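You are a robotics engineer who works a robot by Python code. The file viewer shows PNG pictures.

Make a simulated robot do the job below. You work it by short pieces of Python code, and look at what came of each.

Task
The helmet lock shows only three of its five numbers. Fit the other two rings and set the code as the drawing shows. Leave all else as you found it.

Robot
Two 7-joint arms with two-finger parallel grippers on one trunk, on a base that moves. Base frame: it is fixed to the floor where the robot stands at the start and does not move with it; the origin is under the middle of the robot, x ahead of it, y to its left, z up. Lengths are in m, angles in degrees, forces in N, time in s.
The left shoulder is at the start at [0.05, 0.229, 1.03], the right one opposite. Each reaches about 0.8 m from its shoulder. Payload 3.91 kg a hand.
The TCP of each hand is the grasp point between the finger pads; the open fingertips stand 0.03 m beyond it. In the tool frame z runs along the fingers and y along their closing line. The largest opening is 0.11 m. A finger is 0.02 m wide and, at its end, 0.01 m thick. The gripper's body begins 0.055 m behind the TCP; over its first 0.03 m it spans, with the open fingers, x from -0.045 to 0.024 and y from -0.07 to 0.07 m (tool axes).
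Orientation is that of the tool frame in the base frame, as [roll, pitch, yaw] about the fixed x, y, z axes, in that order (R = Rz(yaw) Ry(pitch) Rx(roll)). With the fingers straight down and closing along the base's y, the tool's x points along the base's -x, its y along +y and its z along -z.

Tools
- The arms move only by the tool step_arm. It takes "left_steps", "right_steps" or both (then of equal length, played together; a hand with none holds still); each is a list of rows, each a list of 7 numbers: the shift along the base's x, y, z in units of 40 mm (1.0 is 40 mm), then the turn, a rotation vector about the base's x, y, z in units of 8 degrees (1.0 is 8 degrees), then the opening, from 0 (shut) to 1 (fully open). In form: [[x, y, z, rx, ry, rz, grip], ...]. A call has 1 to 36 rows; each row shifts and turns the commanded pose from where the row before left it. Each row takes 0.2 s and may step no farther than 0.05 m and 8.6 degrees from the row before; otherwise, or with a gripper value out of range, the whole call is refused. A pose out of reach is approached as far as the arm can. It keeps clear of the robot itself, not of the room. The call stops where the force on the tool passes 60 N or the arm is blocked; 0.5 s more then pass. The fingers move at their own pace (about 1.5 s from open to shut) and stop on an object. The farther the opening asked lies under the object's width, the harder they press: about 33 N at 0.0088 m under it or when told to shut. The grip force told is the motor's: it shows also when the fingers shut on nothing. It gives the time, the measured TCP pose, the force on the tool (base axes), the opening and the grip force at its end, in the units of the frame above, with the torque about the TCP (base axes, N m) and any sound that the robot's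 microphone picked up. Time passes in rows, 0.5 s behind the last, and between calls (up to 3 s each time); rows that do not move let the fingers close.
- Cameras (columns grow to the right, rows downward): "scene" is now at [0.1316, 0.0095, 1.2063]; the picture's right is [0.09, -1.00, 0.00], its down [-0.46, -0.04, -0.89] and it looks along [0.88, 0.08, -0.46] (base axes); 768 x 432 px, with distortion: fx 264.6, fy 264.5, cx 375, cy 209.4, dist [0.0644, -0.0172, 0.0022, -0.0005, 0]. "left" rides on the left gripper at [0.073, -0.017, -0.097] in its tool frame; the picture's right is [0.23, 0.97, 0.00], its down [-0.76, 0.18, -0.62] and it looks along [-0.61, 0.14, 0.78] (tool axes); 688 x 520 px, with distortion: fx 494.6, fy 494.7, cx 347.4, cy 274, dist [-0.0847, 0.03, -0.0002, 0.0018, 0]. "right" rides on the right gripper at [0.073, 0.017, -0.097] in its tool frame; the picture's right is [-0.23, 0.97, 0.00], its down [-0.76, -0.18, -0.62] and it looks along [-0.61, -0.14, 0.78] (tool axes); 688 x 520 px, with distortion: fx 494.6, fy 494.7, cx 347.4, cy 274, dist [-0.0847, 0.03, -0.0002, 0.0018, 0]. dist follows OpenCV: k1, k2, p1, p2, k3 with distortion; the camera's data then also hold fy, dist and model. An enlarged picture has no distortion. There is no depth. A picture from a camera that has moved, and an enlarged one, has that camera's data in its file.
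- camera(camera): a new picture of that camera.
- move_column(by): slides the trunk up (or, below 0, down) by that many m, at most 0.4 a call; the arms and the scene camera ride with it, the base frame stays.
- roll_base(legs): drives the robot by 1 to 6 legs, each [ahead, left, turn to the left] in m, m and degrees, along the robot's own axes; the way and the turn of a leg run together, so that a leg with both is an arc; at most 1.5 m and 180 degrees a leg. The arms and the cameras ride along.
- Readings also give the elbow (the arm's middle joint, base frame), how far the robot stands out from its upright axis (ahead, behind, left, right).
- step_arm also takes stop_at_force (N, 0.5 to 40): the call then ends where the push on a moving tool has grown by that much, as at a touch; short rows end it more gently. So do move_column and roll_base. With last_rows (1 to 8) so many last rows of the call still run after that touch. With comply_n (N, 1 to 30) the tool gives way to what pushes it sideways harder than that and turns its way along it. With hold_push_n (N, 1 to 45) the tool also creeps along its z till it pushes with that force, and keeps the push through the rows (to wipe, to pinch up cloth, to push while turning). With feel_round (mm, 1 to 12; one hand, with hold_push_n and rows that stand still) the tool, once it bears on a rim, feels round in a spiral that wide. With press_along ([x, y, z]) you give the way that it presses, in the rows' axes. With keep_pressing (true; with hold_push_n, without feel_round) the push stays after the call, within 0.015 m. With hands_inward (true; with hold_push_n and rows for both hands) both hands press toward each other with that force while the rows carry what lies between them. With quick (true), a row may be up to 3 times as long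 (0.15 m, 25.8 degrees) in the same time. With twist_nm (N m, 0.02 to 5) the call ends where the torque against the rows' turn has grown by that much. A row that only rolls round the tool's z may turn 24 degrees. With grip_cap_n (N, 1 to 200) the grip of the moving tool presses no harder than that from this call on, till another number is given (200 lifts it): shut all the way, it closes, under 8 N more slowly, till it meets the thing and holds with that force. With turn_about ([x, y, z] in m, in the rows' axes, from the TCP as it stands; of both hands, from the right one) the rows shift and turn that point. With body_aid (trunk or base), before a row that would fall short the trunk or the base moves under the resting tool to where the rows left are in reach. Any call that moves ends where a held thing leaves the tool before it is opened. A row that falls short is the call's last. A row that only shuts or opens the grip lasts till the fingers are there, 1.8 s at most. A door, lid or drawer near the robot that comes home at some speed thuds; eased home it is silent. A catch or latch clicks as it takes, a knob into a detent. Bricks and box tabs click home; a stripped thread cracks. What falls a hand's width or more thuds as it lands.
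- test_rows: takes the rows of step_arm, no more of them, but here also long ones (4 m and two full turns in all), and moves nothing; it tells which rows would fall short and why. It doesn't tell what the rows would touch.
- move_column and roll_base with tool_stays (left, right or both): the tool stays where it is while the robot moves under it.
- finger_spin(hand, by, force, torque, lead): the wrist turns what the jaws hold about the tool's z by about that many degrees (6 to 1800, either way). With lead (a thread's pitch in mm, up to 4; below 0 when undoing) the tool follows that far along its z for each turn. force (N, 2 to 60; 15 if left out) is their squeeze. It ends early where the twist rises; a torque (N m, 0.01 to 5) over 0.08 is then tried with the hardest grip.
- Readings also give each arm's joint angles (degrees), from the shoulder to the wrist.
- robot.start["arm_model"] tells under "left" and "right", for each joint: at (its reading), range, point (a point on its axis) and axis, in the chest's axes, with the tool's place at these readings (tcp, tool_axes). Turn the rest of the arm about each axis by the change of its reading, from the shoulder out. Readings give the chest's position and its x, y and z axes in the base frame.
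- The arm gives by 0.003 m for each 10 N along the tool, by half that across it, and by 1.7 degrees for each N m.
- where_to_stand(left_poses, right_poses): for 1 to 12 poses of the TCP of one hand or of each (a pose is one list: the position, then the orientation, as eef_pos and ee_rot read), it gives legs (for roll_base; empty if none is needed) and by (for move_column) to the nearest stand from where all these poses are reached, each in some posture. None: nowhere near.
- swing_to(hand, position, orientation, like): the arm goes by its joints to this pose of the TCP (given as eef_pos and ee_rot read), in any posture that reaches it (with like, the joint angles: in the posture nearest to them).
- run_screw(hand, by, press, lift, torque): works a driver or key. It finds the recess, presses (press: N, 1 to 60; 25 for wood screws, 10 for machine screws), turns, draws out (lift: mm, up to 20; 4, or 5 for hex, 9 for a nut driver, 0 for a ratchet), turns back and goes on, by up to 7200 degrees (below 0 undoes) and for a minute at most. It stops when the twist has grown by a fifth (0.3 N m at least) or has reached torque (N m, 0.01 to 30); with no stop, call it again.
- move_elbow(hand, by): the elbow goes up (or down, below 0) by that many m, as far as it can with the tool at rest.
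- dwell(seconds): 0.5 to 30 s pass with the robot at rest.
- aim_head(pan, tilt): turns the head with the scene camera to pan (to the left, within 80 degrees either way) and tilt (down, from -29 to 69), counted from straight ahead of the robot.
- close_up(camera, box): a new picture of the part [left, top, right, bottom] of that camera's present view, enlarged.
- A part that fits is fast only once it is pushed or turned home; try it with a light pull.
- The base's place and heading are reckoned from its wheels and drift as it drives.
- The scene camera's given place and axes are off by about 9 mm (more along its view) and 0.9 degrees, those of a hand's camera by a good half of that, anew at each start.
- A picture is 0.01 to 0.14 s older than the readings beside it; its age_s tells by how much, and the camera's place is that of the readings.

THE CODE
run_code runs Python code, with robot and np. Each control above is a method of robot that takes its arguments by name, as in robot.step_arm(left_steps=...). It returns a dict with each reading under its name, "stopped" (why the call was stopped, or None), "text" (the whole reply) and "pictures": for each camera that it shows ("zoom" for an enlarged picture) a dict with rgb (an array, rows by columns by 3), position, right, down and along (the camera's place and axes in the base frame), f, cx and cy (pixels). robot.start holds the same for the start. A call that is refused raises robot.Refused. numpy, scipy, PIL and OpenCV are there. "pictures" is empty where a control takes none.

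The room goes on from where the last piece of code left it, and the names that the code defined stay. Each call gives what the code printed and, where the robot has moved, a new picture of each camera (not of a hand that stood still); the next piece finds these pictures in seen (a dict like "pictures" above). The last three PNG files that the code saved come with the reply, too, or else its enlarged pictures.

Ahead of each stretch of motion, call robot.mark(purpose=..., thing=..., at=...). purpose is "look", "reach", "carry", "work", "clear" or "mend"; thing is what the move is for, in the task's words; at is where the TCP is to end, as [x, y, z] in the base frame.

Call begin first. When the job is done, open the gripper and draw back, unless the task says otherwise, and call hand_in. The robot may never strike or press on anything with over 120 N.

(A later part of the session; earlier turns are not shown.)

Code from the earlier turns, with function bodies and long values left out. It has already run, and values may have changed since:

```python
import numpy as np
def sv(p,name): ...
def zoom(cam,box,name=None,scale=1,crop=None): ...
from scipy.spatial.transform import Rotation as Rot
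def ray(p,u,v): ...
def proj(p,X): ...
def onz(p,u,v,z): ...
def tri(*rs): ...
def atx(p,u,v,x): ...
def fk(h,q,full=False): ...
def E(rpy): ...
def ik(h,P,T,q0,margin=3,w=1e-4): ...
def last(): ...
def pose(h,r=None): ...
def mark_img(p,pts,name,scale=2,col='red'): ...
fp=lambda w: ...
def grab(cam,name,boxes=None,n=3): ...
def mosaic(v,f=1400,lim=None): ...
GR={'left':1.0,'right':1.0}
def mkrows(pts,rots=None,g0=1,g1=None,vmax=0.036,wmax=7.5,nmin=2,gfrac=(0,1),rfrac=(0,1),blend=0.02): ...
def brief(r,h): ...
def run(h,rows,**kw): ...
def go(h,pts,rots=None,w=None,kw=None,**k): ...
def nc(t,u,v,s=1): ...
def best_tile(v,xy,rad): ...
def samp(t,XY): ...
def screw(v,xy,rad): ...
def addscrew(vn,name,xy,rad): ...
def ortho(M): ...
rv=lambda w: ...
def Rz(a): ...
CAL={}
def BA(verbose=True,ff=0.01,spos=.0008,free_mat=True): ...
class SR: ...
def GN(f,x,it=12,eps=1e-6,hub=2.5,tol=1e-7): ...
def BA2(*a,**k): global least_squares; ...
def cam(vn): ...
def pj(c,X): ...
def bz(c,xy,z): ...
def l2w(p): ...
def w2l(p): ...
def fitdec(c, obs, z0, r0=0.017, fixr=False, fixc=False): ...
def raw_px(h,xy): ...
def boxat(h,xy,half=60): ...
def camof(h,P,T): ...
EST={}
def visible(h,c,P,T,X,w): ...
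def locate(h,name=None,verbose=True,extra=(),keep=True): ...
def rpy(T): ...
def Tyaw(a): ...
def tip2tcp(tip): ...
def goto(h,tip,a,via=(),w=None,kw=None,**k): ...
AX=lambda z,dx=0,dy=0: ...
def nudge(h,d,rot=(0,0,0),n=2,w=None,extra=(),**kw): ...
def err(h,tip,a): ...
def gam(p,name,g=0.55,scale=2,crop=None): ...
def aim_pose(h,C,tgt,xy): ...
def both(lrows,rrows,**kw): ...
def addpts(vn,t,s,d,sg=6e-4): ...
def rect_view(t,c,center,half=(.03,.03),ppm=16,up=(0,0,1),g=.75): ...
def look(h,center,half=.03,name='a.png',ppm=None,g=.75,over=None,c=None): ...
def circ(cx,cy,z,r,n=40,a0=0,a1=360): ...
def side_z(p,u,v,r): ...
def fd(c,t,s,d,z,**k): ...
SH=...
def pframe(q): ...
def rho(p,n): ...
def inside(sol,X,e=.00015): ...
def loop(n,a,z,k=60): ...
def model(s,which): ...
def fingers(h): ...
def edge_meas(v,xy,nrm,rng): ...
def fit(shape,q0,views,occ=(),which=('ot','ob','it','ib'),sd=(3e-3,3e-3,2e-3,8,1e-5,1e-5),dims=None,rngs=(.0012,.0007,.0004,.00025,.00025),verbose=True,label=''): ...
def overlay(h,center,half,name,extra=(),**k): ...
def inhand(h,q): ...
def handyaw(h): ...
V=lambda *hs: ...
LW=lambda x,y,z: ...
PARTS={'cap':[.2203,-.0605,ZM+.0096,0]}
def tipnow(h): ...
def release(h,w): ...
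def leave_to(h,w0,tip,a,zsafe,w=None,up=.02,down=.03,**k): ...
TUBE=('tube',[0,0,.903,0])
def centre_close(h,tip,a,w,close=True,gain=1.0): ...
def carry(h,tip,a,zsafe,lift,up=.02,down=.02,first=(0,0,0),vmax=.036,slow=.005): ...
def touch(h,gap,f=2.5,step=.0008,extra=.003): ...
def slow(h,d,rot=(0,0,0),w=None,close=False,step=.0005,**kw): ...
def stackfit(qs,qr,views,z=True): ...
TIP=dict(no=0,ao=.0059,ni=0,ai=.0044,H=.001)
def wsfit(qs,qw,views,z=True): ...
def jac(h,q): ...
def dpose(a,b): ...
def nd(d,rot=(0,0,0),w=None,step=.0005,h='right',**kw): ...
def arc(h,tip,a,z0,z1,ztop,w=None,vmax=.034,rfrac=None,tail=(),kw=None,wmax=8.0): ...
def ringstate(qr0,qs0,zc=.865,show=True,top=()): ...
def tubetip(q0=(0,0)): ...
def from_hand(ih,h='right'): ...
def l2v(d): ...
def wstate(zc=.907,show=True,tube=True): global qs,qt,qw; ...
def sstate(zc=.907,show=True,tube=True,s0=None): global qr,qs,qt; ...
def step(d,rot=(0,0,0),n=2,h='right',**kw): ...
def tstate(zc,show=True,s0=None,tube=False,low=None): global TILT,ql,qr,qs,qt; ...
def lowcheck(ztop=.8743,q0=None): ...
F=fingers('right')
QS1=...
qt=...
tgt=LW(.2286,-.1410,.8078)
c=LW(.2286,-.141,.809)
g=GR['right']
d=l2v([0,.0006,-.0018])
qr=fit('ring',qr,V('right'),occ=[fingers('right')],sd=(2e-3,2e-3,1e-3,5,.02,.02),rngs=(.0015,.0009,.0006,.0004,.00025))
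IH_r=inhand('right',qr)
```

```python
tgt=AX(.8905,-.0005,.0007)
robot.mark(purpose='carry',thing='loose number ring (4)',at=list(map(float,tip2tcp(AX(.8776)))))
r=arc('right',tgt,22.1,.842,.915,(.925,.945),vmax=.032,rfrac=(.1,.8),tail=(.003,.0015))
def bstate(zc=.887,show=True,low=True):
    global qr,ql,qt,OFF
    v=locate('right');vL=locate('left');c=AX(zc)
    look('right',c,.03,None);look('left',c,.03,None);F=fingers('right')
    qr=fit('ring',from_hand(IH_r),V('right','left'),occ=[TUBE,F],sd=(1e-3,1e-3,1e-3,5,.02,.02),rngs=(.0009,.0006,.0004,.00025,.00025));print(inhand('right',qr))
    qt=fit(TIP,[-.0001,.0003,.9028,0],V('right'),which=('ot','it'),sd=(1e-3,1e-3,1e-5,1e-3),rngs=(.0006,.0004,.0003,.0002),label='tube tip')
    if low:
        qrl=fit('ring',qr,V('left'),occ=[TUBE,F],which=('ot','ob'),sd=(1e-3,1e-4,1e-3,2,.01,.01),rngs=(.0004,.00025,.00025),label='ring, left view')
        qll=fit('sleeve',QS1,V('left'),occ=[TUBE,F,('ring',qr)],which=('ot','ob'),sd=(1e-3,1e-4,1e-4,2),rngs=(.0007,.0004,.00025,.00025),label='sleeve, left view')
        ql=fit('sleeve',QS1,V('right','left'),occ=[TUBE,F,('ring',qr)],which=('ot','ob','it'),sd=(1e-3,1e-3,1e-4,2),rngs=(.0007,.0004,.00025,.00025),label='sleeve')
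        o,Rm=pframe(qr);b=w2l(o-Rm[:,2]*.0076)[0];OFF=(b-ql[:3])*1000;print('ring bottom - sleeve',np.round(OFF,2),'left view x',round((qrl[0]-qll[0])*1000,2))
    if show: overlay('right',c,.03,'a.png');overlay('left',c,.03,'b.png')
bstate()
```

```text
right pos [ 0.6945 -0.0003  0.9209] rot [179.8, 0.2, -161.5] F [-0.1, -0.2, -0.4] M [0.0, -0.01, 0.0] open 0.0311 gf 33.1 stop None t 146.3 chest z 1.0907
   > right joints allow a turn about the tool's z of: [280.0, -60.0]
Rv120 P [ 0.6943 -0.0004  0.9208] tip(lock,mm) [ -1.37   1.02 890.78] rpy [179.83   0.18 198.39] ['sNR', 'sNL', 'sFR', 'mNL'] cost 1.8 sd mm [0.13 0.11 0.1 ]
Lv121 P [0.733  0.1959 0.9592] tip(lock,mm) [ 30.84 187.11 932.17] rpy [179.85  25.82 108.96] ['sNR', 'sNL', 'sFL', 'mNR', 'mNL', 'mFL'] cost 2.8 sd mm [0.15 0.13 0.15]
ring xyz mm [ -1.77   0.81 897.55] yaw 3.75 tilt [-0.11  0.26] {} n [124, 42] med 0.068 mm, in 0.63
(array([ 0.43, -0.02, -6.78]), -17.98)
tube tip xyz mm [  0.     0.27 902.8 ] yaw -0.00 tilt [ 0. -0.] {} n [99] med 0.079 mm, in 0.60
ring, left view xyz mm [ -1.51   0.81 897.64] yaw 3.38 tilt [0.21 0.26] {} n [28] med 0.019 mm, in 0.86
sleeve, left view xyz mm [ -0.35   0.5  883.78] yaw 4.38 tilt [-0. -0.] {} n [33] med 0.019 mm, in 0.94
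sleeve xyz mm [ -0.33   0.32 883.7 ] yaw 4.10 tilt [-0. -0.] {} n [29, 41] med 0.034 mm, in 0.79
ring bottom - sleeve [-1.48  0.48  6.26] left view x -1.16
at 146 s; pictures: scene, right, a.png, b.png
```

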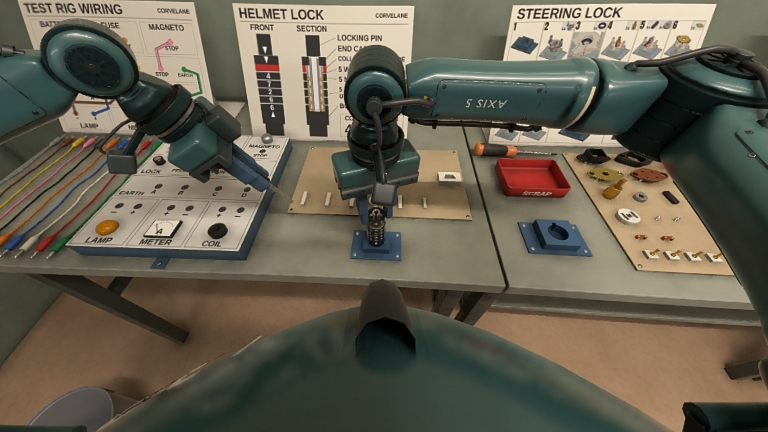

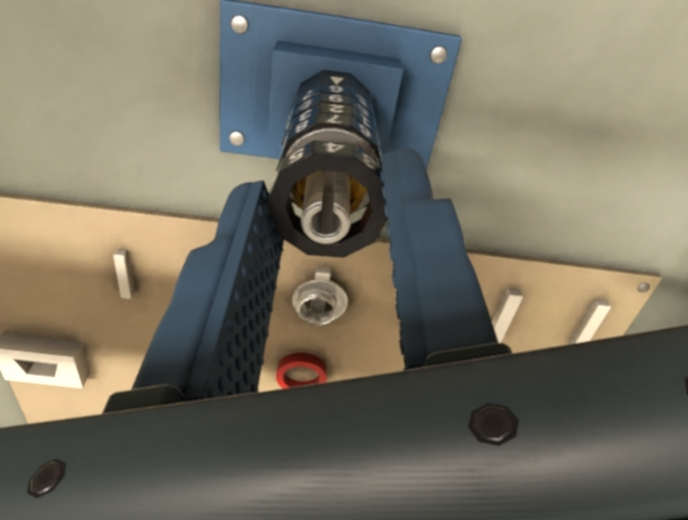

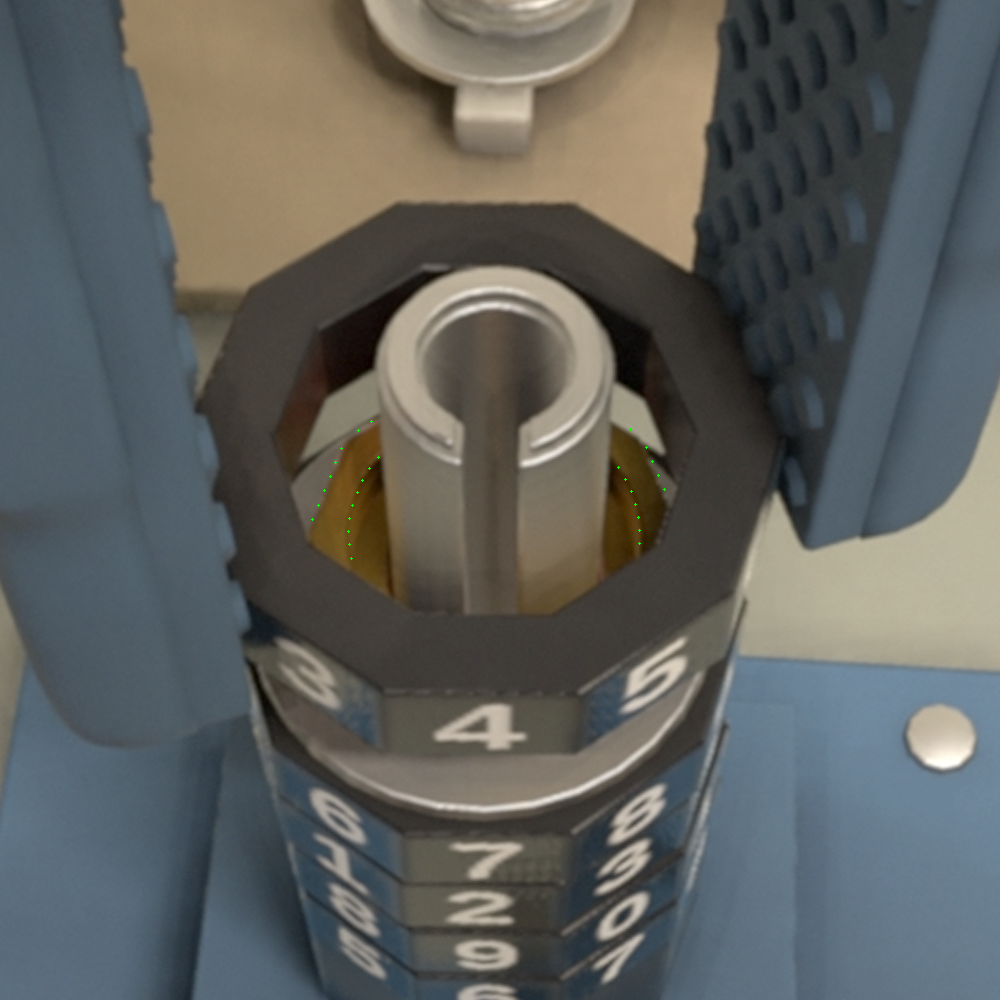

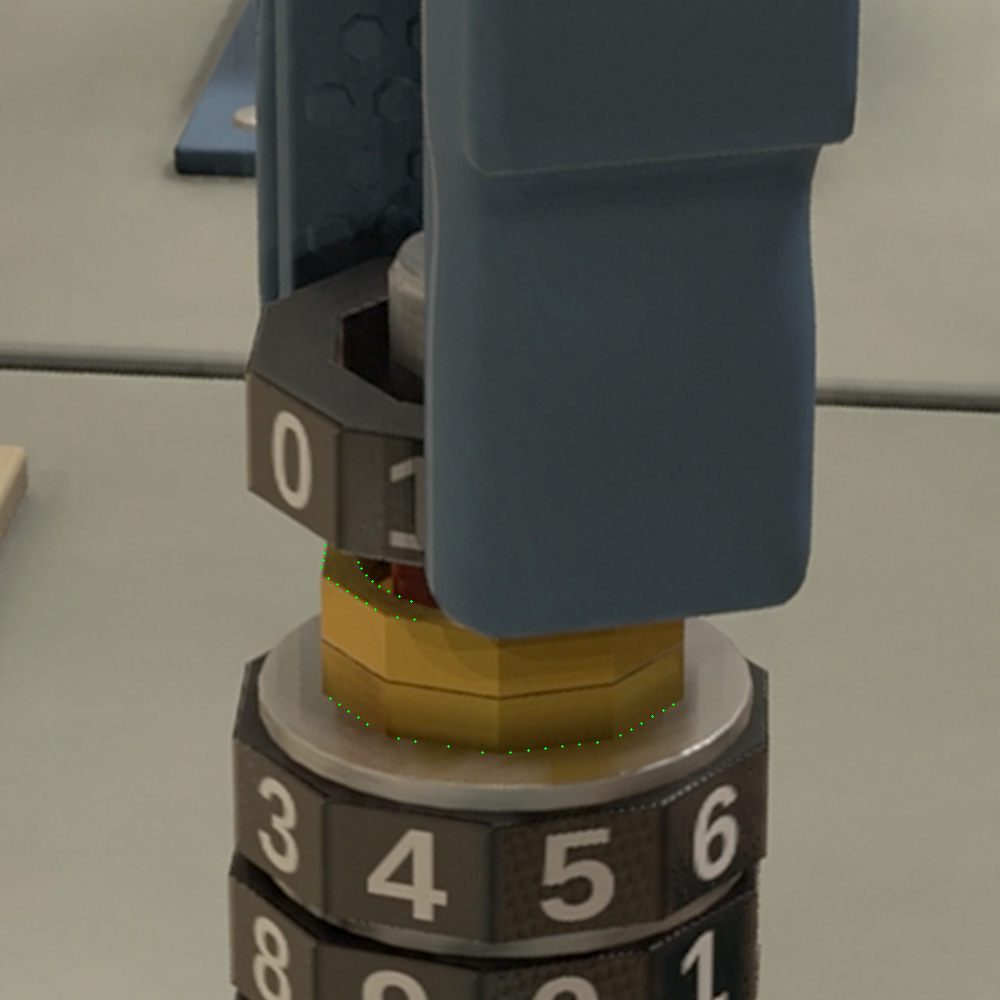

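```python
IH_r=inhand('right',qr)
SAMP=[np.array([-1.3,.45])]
def astep(d,rot=(0,0,0),n=2,**kw):
    global SAMP
    SAMP=[s+np.array(d[:2]) for s in SAMP];return step(d,rot,n,**kw)
r=astep([1.2,-.4,-3.6],rot=(0,0,.4))
bstate()
```

```text
right pos [ 0.6964 -0.0002  0.9169] rot [179.8, 0.2, -161.1] F [-0.8, 0.1, -0.3] M [-0.05, -0.02, 0.01] open 0.0311 gf 32.4 stop None t 146.9 chest z 1.0907
   > right joints allow a turn about the tool's z of: [280.0, -60.0]
Rv122 P [ 0.6959 -0.0007  0.9173] tip(lock,mm) [  0.27   0.82 887.32] rpy [179.83   0.2  198.86] ['sNR', 'sNL', 'sFR', 'mNL'] cost 3.2 sd mm [0.12 0.1  0.1 ]
Lv123 P [0.733  0.1959 0.9592] tip(lock,mm) [ 30.89 187.05 932.16] rpy [179.86  25.82 108.96] ['sNR', 'sNL', 'sFL', 'mNR', 'mNL', 'mFL'] cost 2.6 sd mm [0.15 0.13 0.15]
ring xyz mm [ -0.13   0.61 894.06] yaw 4.24 tilt [-0.14  0.22] {} n [119, 43] med 0.062 mm, in 0.69
(array([ 0.42, -0.02, -6.74]), -17.97)
tube tip xyz mm [ -0.05   0.28 902.8 ] yaw 0.00 tilt [ 0. -0.] {} n [101] med 0.072 mm, in 0.65
ring, left view xyz mm [  0.22   0.61 894.13] yaw 4.05 tilt [0.17 0.24] {} n [28] med 0.025 mm, in 0.93
sleeve, left view xyz mm [ -0.24   0.5  883.78] yaw 4.15 tilt [-0. -0.] {} n [18] med 0.034 mm, in 0.94
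sleeve xyz mm [ -0.3    0.45 883.75] yaw 3.75 tilt [-0. -0.] {} n [29, 18] med 0.074 mm, in 0.53
ring bottom - sleeve [0.14 0.15 2.7 ] left view x 0.46
at 147 s; pictures: scene, right, a.png, b.png
```

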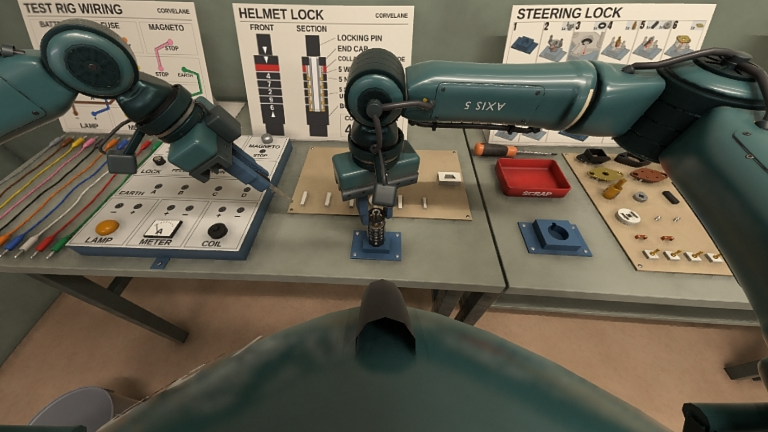

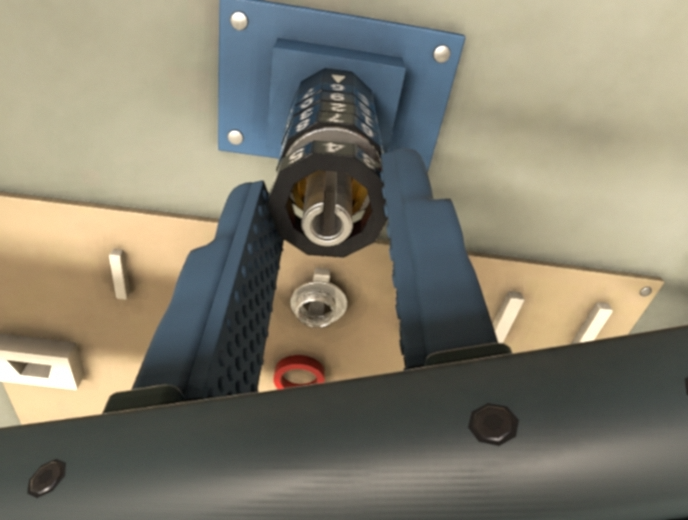

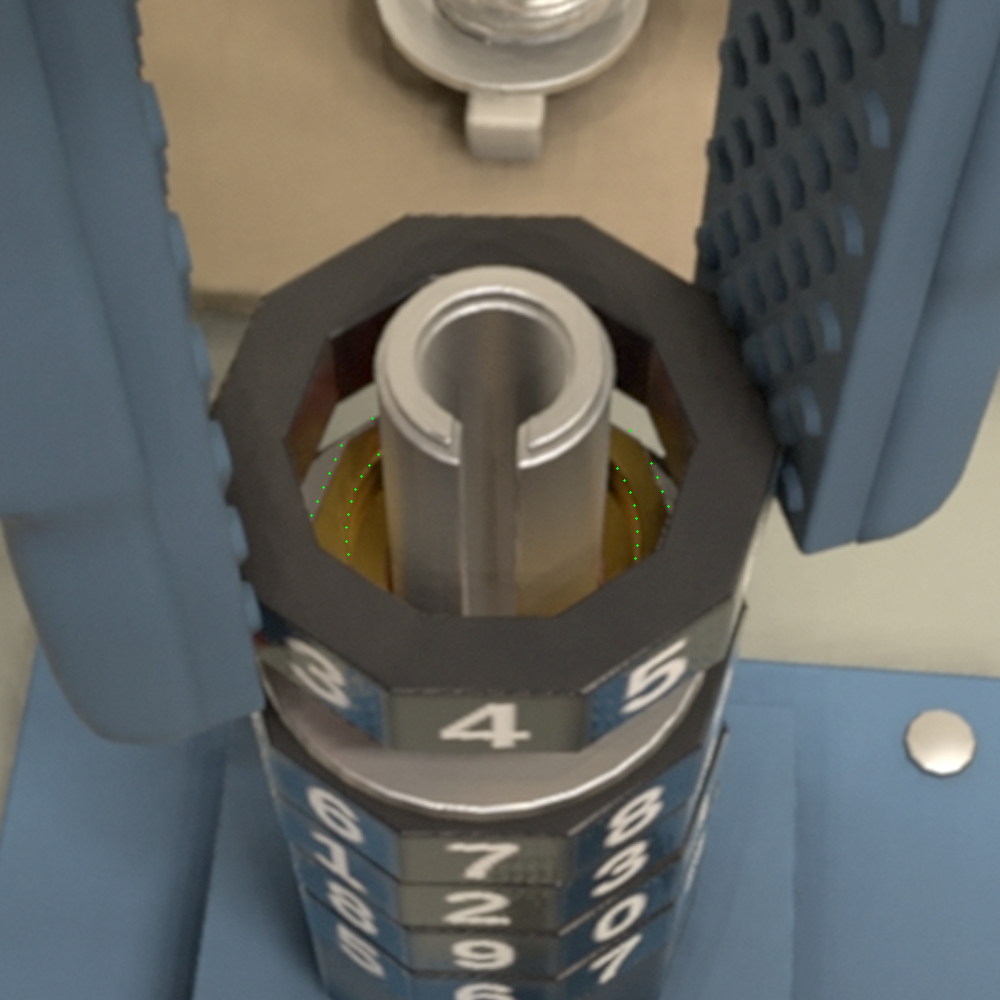

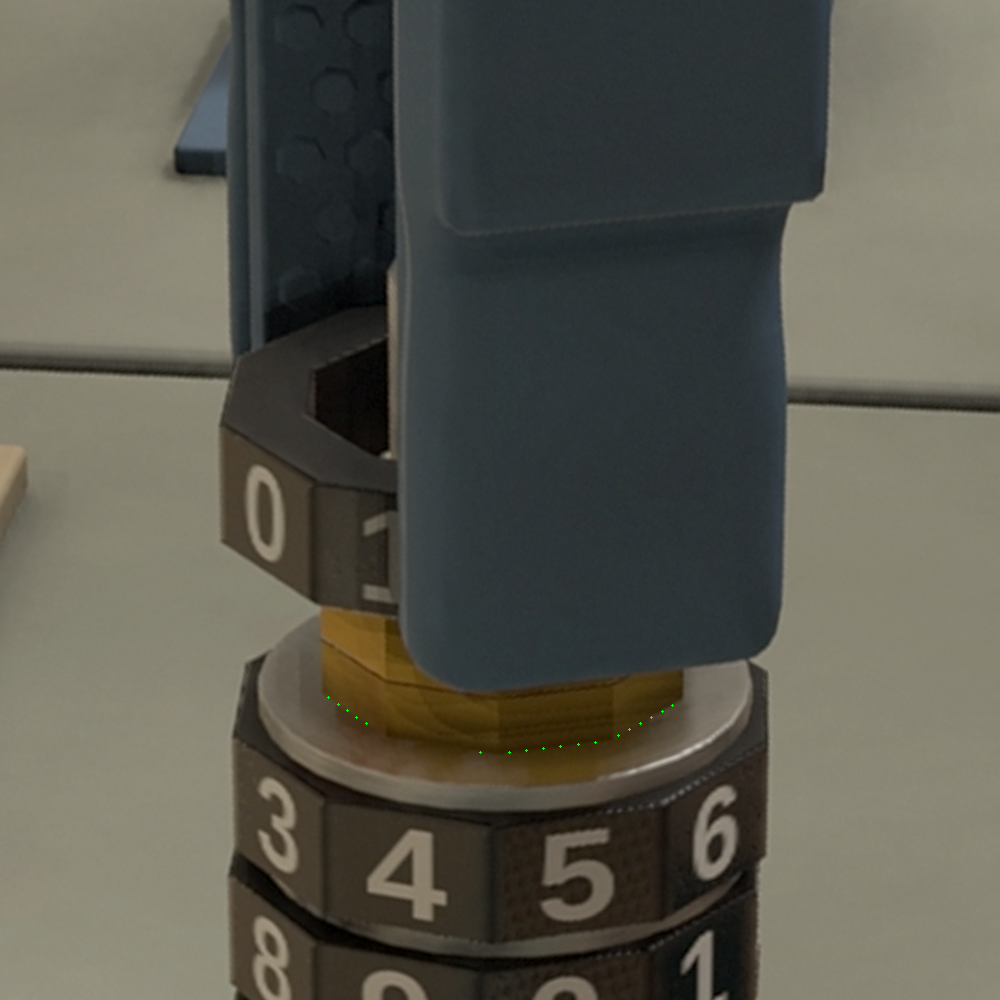

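```python
g=GR['right'];d0=l2v([-.00022,-.00013,-.0014])
rows=[[*map(float,d0/.04),0,0,0,g]]+[[0,0,-.0012/.04,0,0,0,g]]*10
r=run('right',rows,stop_at_force=3.5)
bstate(.88,low=False)
```

```text
right pos [ 0.697  -0.0011  0.914 ] rot [179.8, 0.2, -161.1] F [0.1, 0.3, -0.4] M [0.0, 0.0, -0.04] open 0.0311 gf 33.1 stop stopped in row 4 (right hand): the force on the tool changed by as much as was asked; the commanded pose now lies on the row's line, as far along as the tool got t 148.3 chest z 1.0907
   > right joints allow a turn about the tool's z of: [280.0, -60.0]
   > stopped in row 4 (right hand): the force on the tool changed by as much as was asked; the commanded pose now lies on the row's line, as far along as the tool got
Rv124 P [ 0.6956 -0.0006  0.914 ] tip(lock,mm) [ -0.05   0.88 884.  ] rpy [179.78   0.14 198.89] ['sNR', 'sNL', 'sFR', 'mNL'] cost 4.0 sd mm [0.12 0.1  0.09]
Lv125 P [0.733  0.1958 0.9592] tip(lock,mm) [ 30.86 187.   932.16] rpy [179.85  25.82 108.96] ['sNR', 'sNL', 'sFL', 'mNR', 'mNL', 'mFL'] cost 2.7 sd mm [0.15 0.13 0.15]
ring xyz mm [ -0.42   0.69 890.73] yaw 4.11 tilt [0.04 0.21] {} n [114, 47] med 0.056 mm, in 0.69
(array([ 0.4 , -0.01, -6.74]), -18.12)
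tube tip xyz mm [  0.07   0.23 902.8 ] yaw -0.00 tilt [ 0. -0.] {} n [104] med 0.077 mm, in 0.66
at 148 s; pictures: scene, right, a.png, b.png
```

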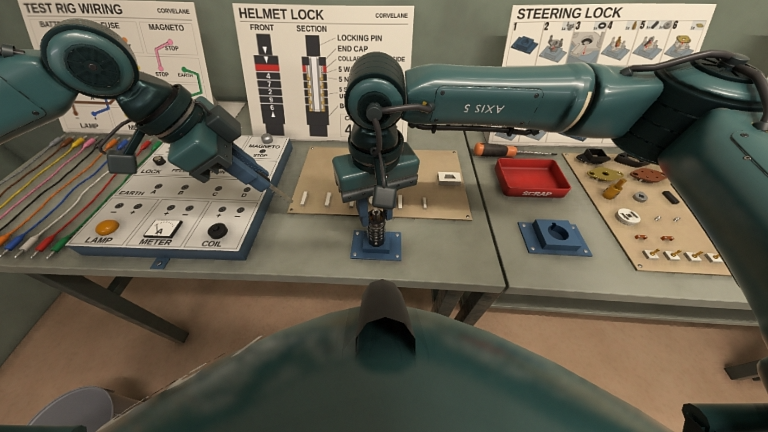

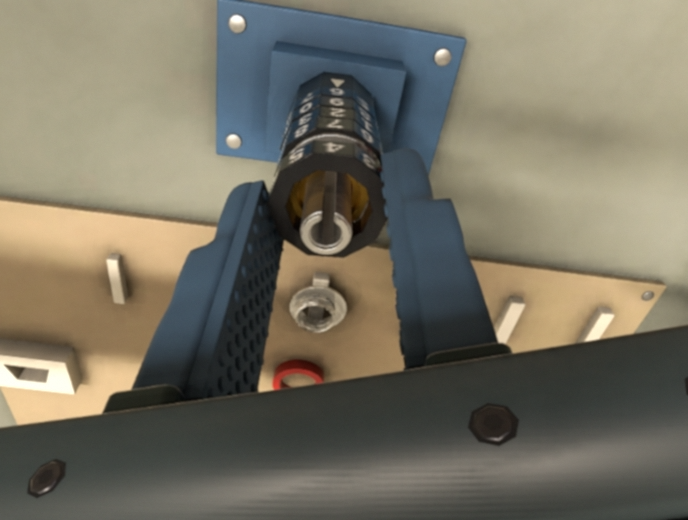

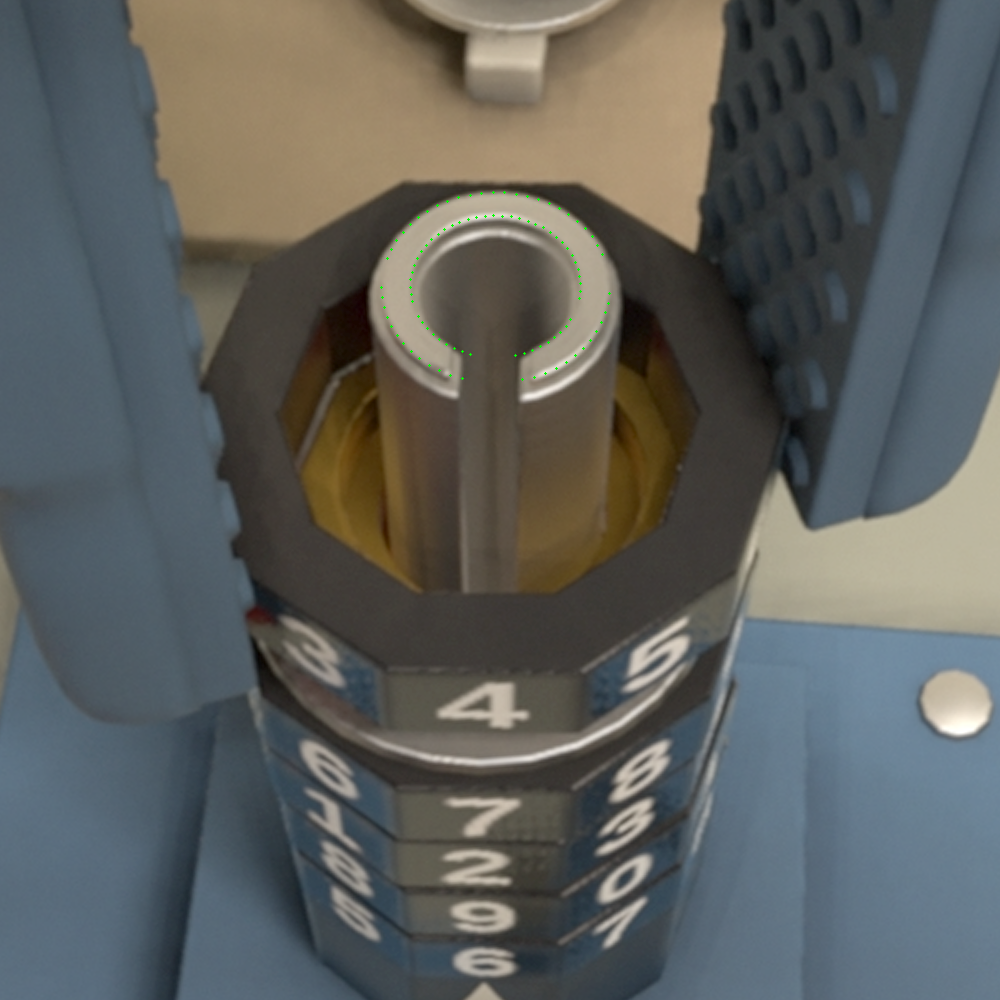

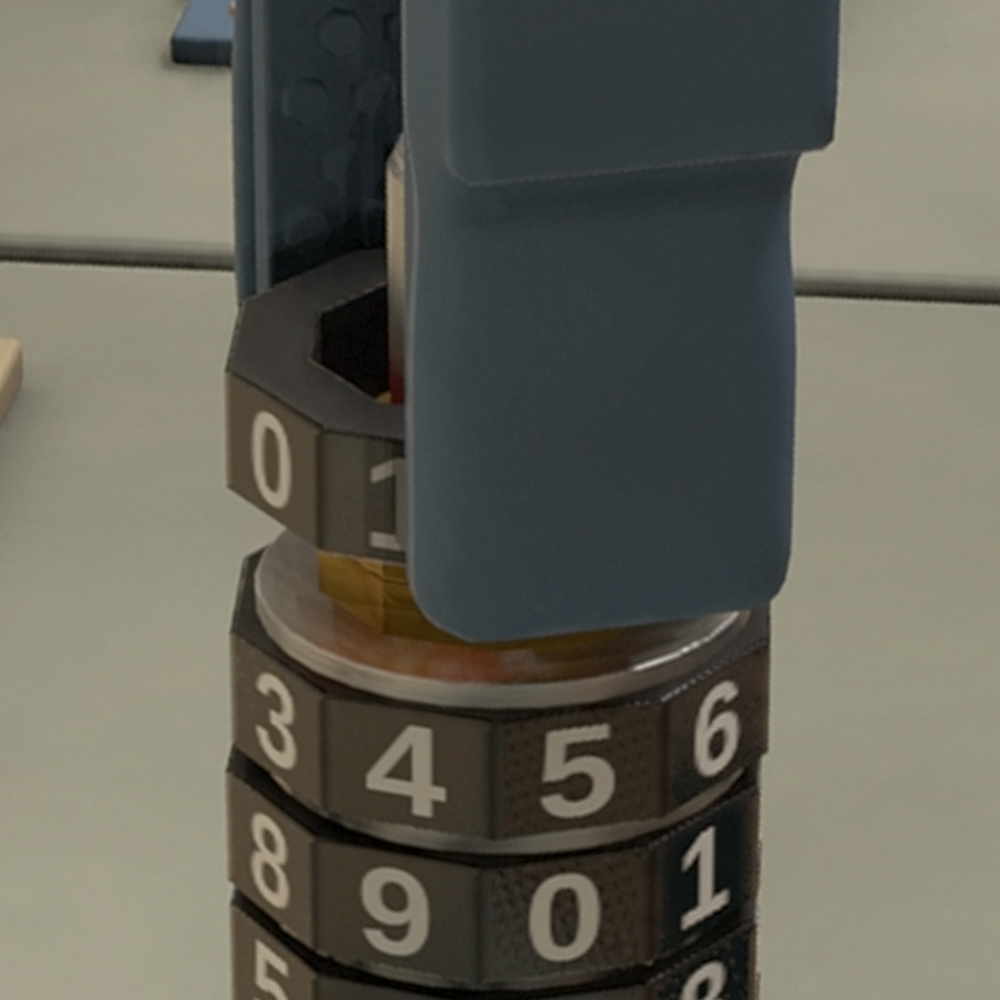

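```python
bstate(.884)
look('right',AX(.884),.016,'a.png');look('left',AX(.884,.008,.008),.014,'b.png')
```

```text
Rv126 P [ 0.6956 -0.0006  0.9141] tip(lock,mm) [ -0.09   0.92 884.05] rpy [179.81   0.15 198.89] ['sNR', 'sNL', 'sFR', 'mNL'] cost 4.2 sd mm [0.12 0.1  0.09]
Lv127 P [0.733  0.1958 0.9592] tip(lock,mm) [ 30.86 187.01 932.17] rpy [179.86  25.82 108.96] ['sNR', 'sNL', 'sFL', 'mNR', 'mNL', 'mFL'] cost 2.9 sd mm [0.15 0.13 0.15]
ring xyz mm [ -0.45   0.73 890.75] yaw 4.25 tilt [-0.01  0.19] {} n [116, 47] med 0.057 mm, in 0.65
(array([ 0.39, -0.02, -6.7 ]), -17.98)
tube tip xyz mm [  0.05   0.28 902.8 ] yaw -0.00 tilt [ 0. -0.] {} n [104] med 0.079 mm, in 0.67
ring, left view xyz mm [ -0.24   0.73 890.83] yaw 4.11 tilt [0.15 0.19] {} n [29] med 0.021 mm, in 0.90
sleeve, left view xyz mm [ -0.23   0.53 883.65] yaw 4.41 tilt [-0. -0.] {} n [9] med 0.019 mm, in 1.00
sleeve xyz mm [ -0.21   0.77 883.74] yaw 4.20 tilt [ 0. -0.] {} n [39, 8] med 0.088 mm, in 0.53
ring bottom - sleeve [-0.27 -0.04 -0.59] left view x -0.02
at 148 s; pictures: a.png, b.png
```

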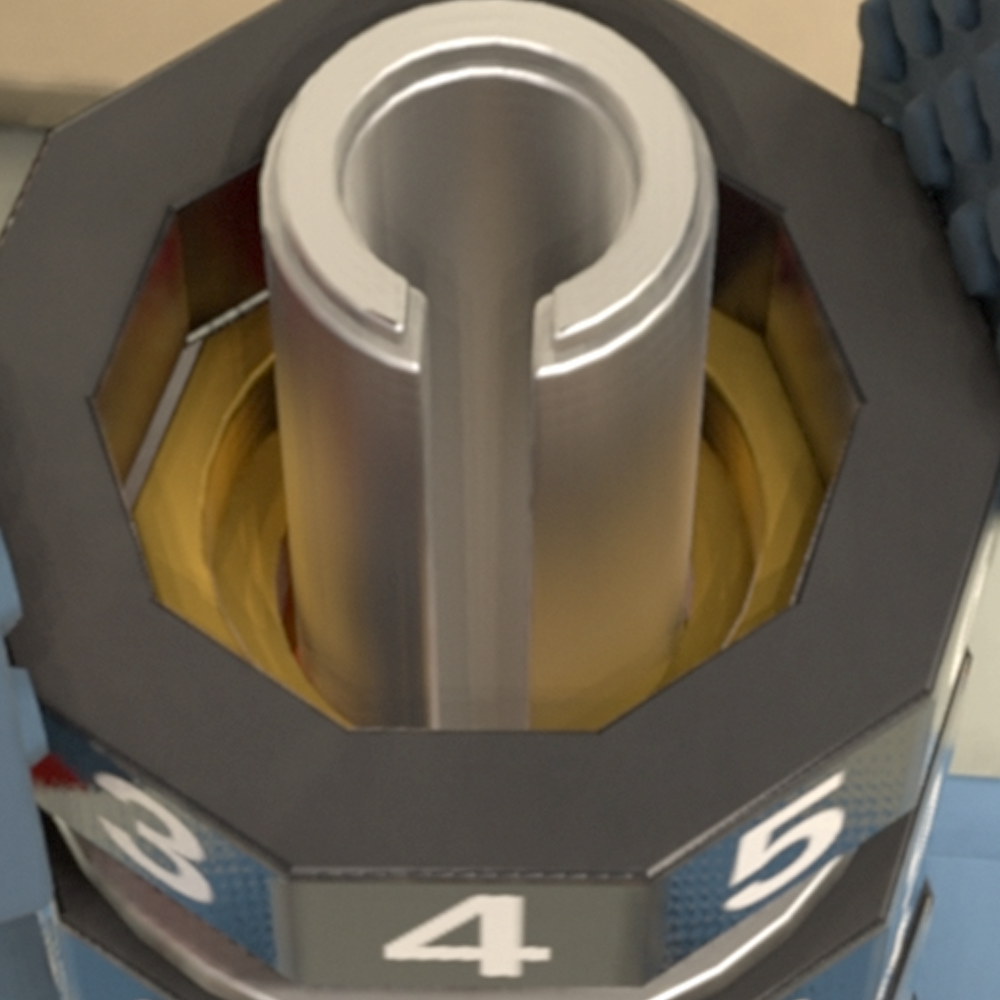

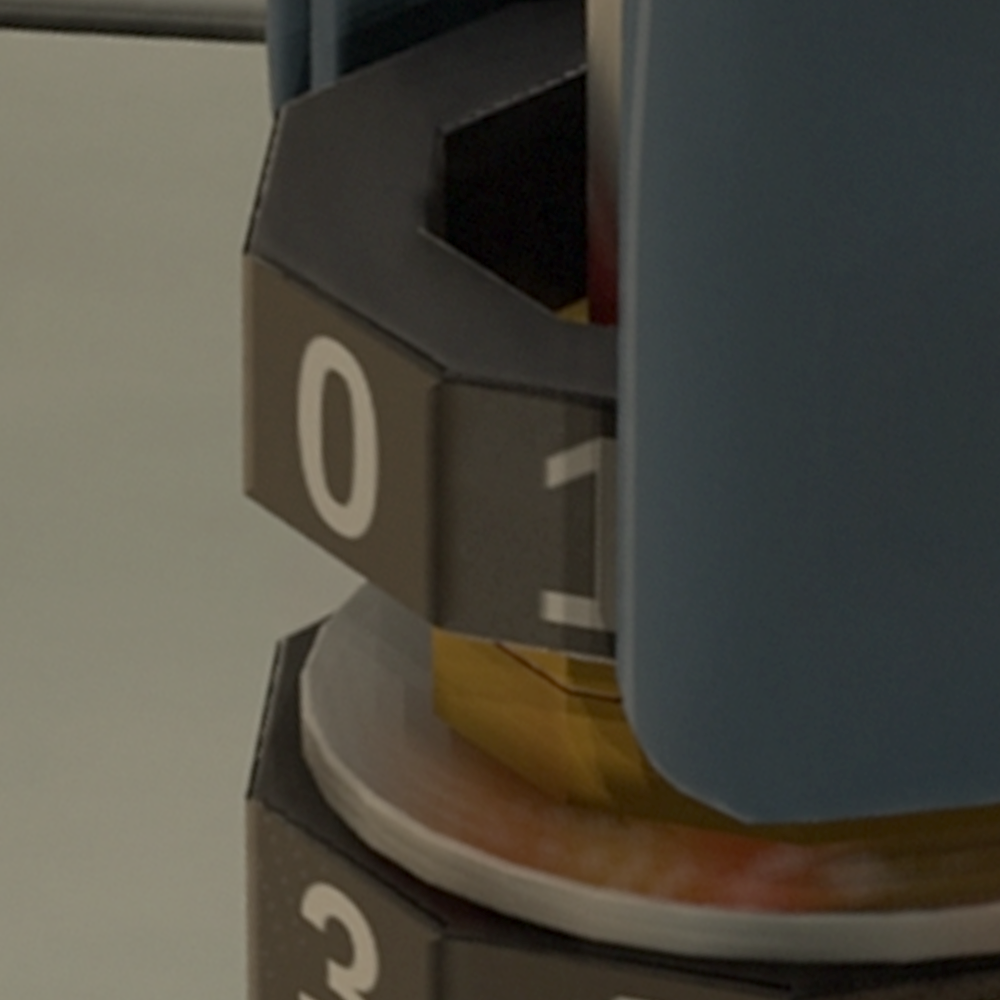

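```python
g=GR['right'];d0=l2v([.0001,-.0002,-.0014])
rows=[[*map(float,d0/.04),0,0,0,g]]+[[0,0,-.0014/.04,0,0,0,g]]*3+[[0,0,-.001/.04,0,0,0,g]]*4
r=run('right',rows,stop_at_force=4)
bstate(.88,low=False)
```

```text
right pos [ 0.6952 -0.0013  0.9072] rot [179.8, 0.2, -161.1] F [-0.2, -1.1, 1.3] M [-0.05, 0.0, -0.02] open 0.0311 gf 33.1 stop None t 150.1 chest z 1.0908
   > right joints allow a turn about the tool's z of: [280.0, -60.0]
Rv128 P [ 0.6949 -0.0016  0.9067] tip(lock,mm) [ -0.6   -0.06 876.73] rpy [179.8    0.21 198.87] ['sNR', 'sNL', 'sFR', 'mNL'] cost 2.0 sd mm [0.11 0.09 0.09]
Lv129 P [0.733  0.1958 0.9593] tip(lock,mm) [ 30.81 187.01 932.24] rpy [179.85  25.82 108.95] ['sNR', 'sNL', 'sFL', 'mNR', 'mNL', 'mFL'] cost 2.5 sd mm [0.15 0.13 0.15]
ring xyz mm [ -0.86  -0.35 883.72] yaw 3.21 tilt [0.04 1.77] {} n [102, 45] med 0.107 mm, in 0.46
(array([ 0.32, -0.14, -6.99]), -19.0)
tube tip xyz mm [ -0.43   0.14 902.8 ] yaw -0.00 tilt [0. 0.] {} n [108] med 0.059 mm, in 0.81
at 150 s; pictures: scene, right, a.png, b.png
```

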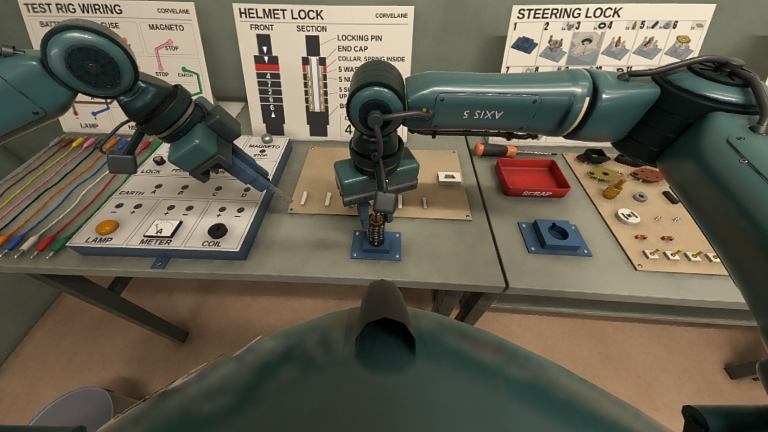

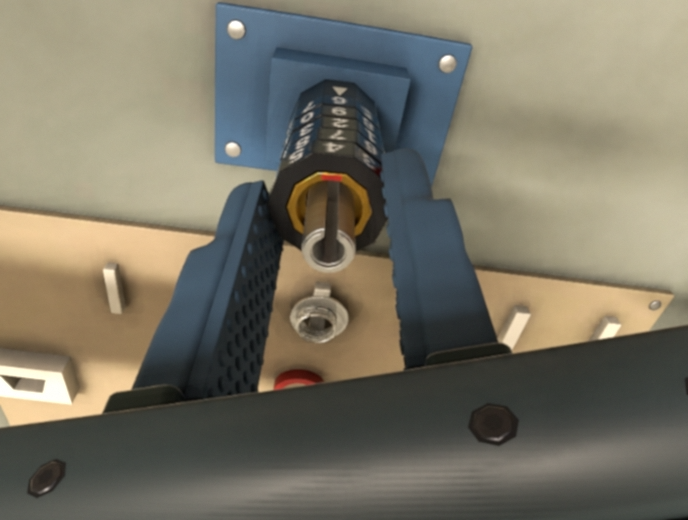

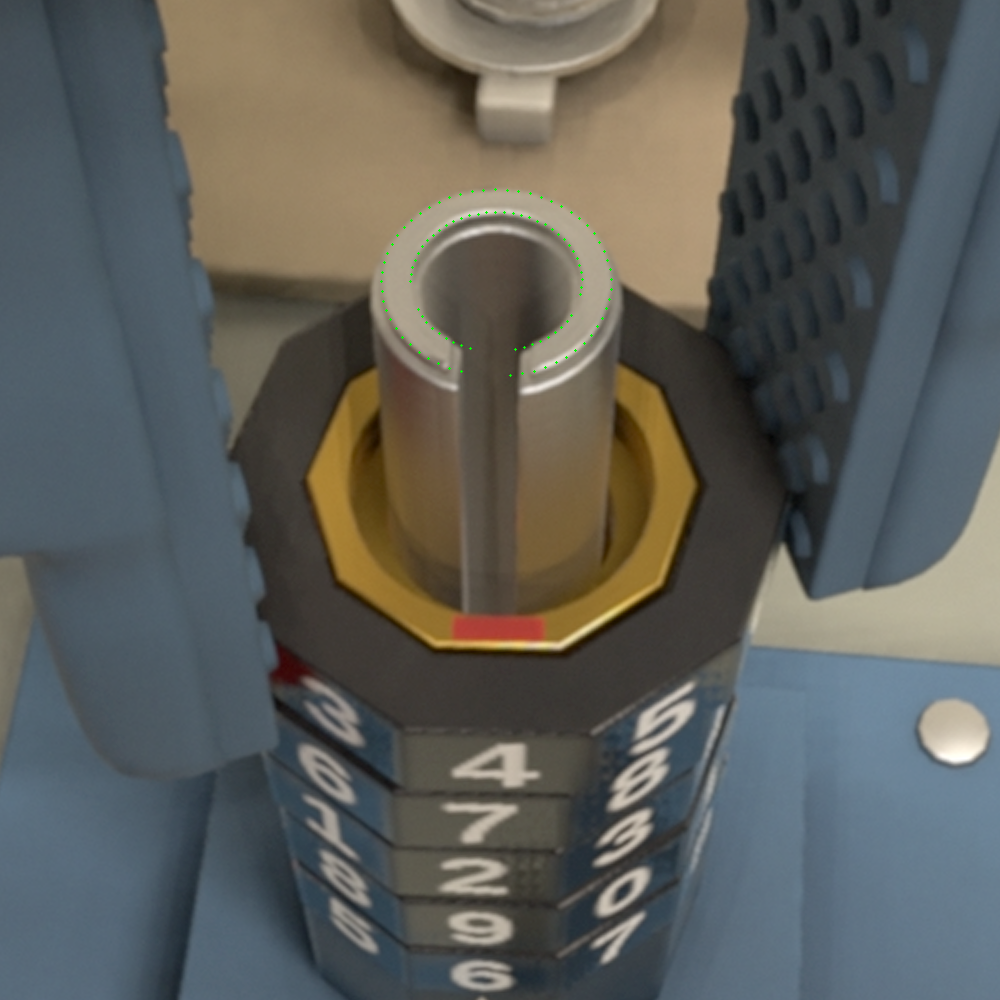

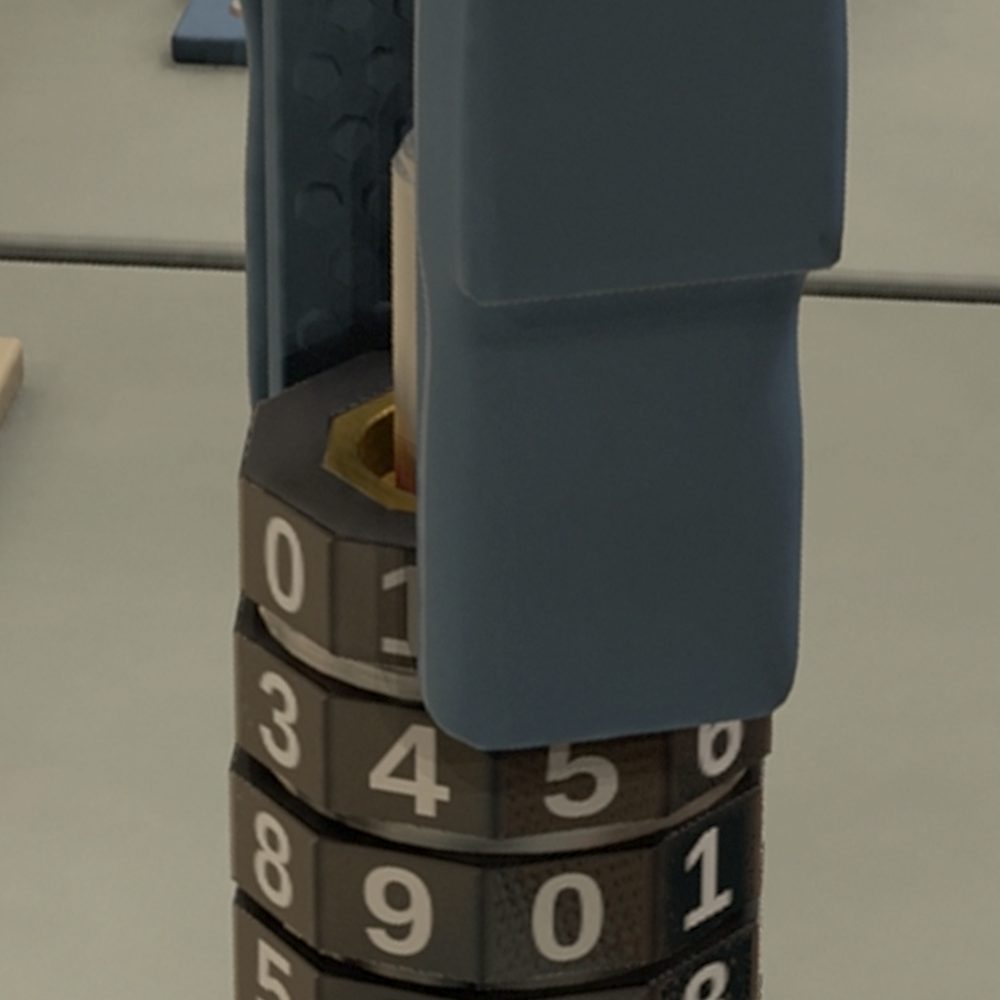

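```python
robot.mark(purpose='clear',thing='number ring (4)',at=list(map(float,tip2tcp(AX(.912)))))
release('right',.044)
tgt=LW(*PARTS['w1'][:2],.8088)
robot.mark(purpose='reach',thing='top washer with spring',at=list(map(float,tip2tcp(tgt))))
r=arc('right',tgt,0,.905,.835,(.935,.90),tail=(.003,.0015))
v=locate('right');vL=locate('left');c=LW(.1075,.0073,.814)
look('right',c,.028,None);F=fingers('right')
print(SH['spring'],SH['collar'],SH['cap'],SH['washer'])
qw=fit('washer',[.1075,.0073,.8121,0],V('right'),occ=[F,('spring',[.1075,.0061,.82,0])],which=('ot','ob'),sd=(2e-3,2e-3,1e-3,1e-3),rngs=(.0015,.0009,.0006,.0004,.00025))
print(inhand('right',qw))
overlay('right',c,.028,'a.png');look('left',AX(.875),.035,'b.png')
```

```text
right pos [ 0.6951 -0.0012  0.905 ] rot [179.9, 0.2, -161.1] F [-0.1, 0.0, 0.0] M [0.0, 0.01, 0.02] open 0.044 gf 0.1 stop None t 150.7 chest z 1.0907
   > right joints allow a turn about the tool's z of: [280.0, -60.0]
right pos [0.8036 0.001  0.8374] rot [-179.8, 0.0, 176.9] F [0.2, -0.2, 1.1] M [-0.01, -0.03, -0.02] open 0.044 gf 0.1 stop None t 153.4 chest z 1.1009
   > right joints allow a turn about the tool's z of: [280.0, -60.0]
Rv130 P [0.8035 0.0009 0.8376] tip(lock,mm) [107.55   8.5  807.6 ] rpy [180.22   0.03 176.8 ] [] cost 1.0 sd mm [0.57 0.57 0.57]
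Lv131 P [0.7329 0.1958 0.9591] tip(lock,mm) [ 30.81 187.   932.09] rpy [179.85  25.82 108.97] ['sNR', 'sNL', 'sFL', 'mNL', 'mFL'] cost 2.2 sd mm [0.15 0.15 0.16]
{'no': 0, 'ao': 0.0106, 'ni': 0, 'ai': 0.0086, 'H': 0.009} {'no': 0, 'ao': 0.01585, 'ni': 0, 'ai': 0.01163, 'H': 0.0077} {'no': 10, 'ao': 0.01595, 'ni': 0, 'ai': 0, 'H': 0.0096} {'no': 0, 'ao': 0.01485, 'ni': 0, 'ai': 0.009, 'H': 0.0015}
washer xyz mm [105.71   8.63 813.41] yaw -0.00 tilt [-0.  0.] {} n [60] med 0.028 mm, in 0.87
(array([ 1.84,  0.12, -5.81]), -0.14)
at 153 s; pictures: scene, right, a.png, b.png
```

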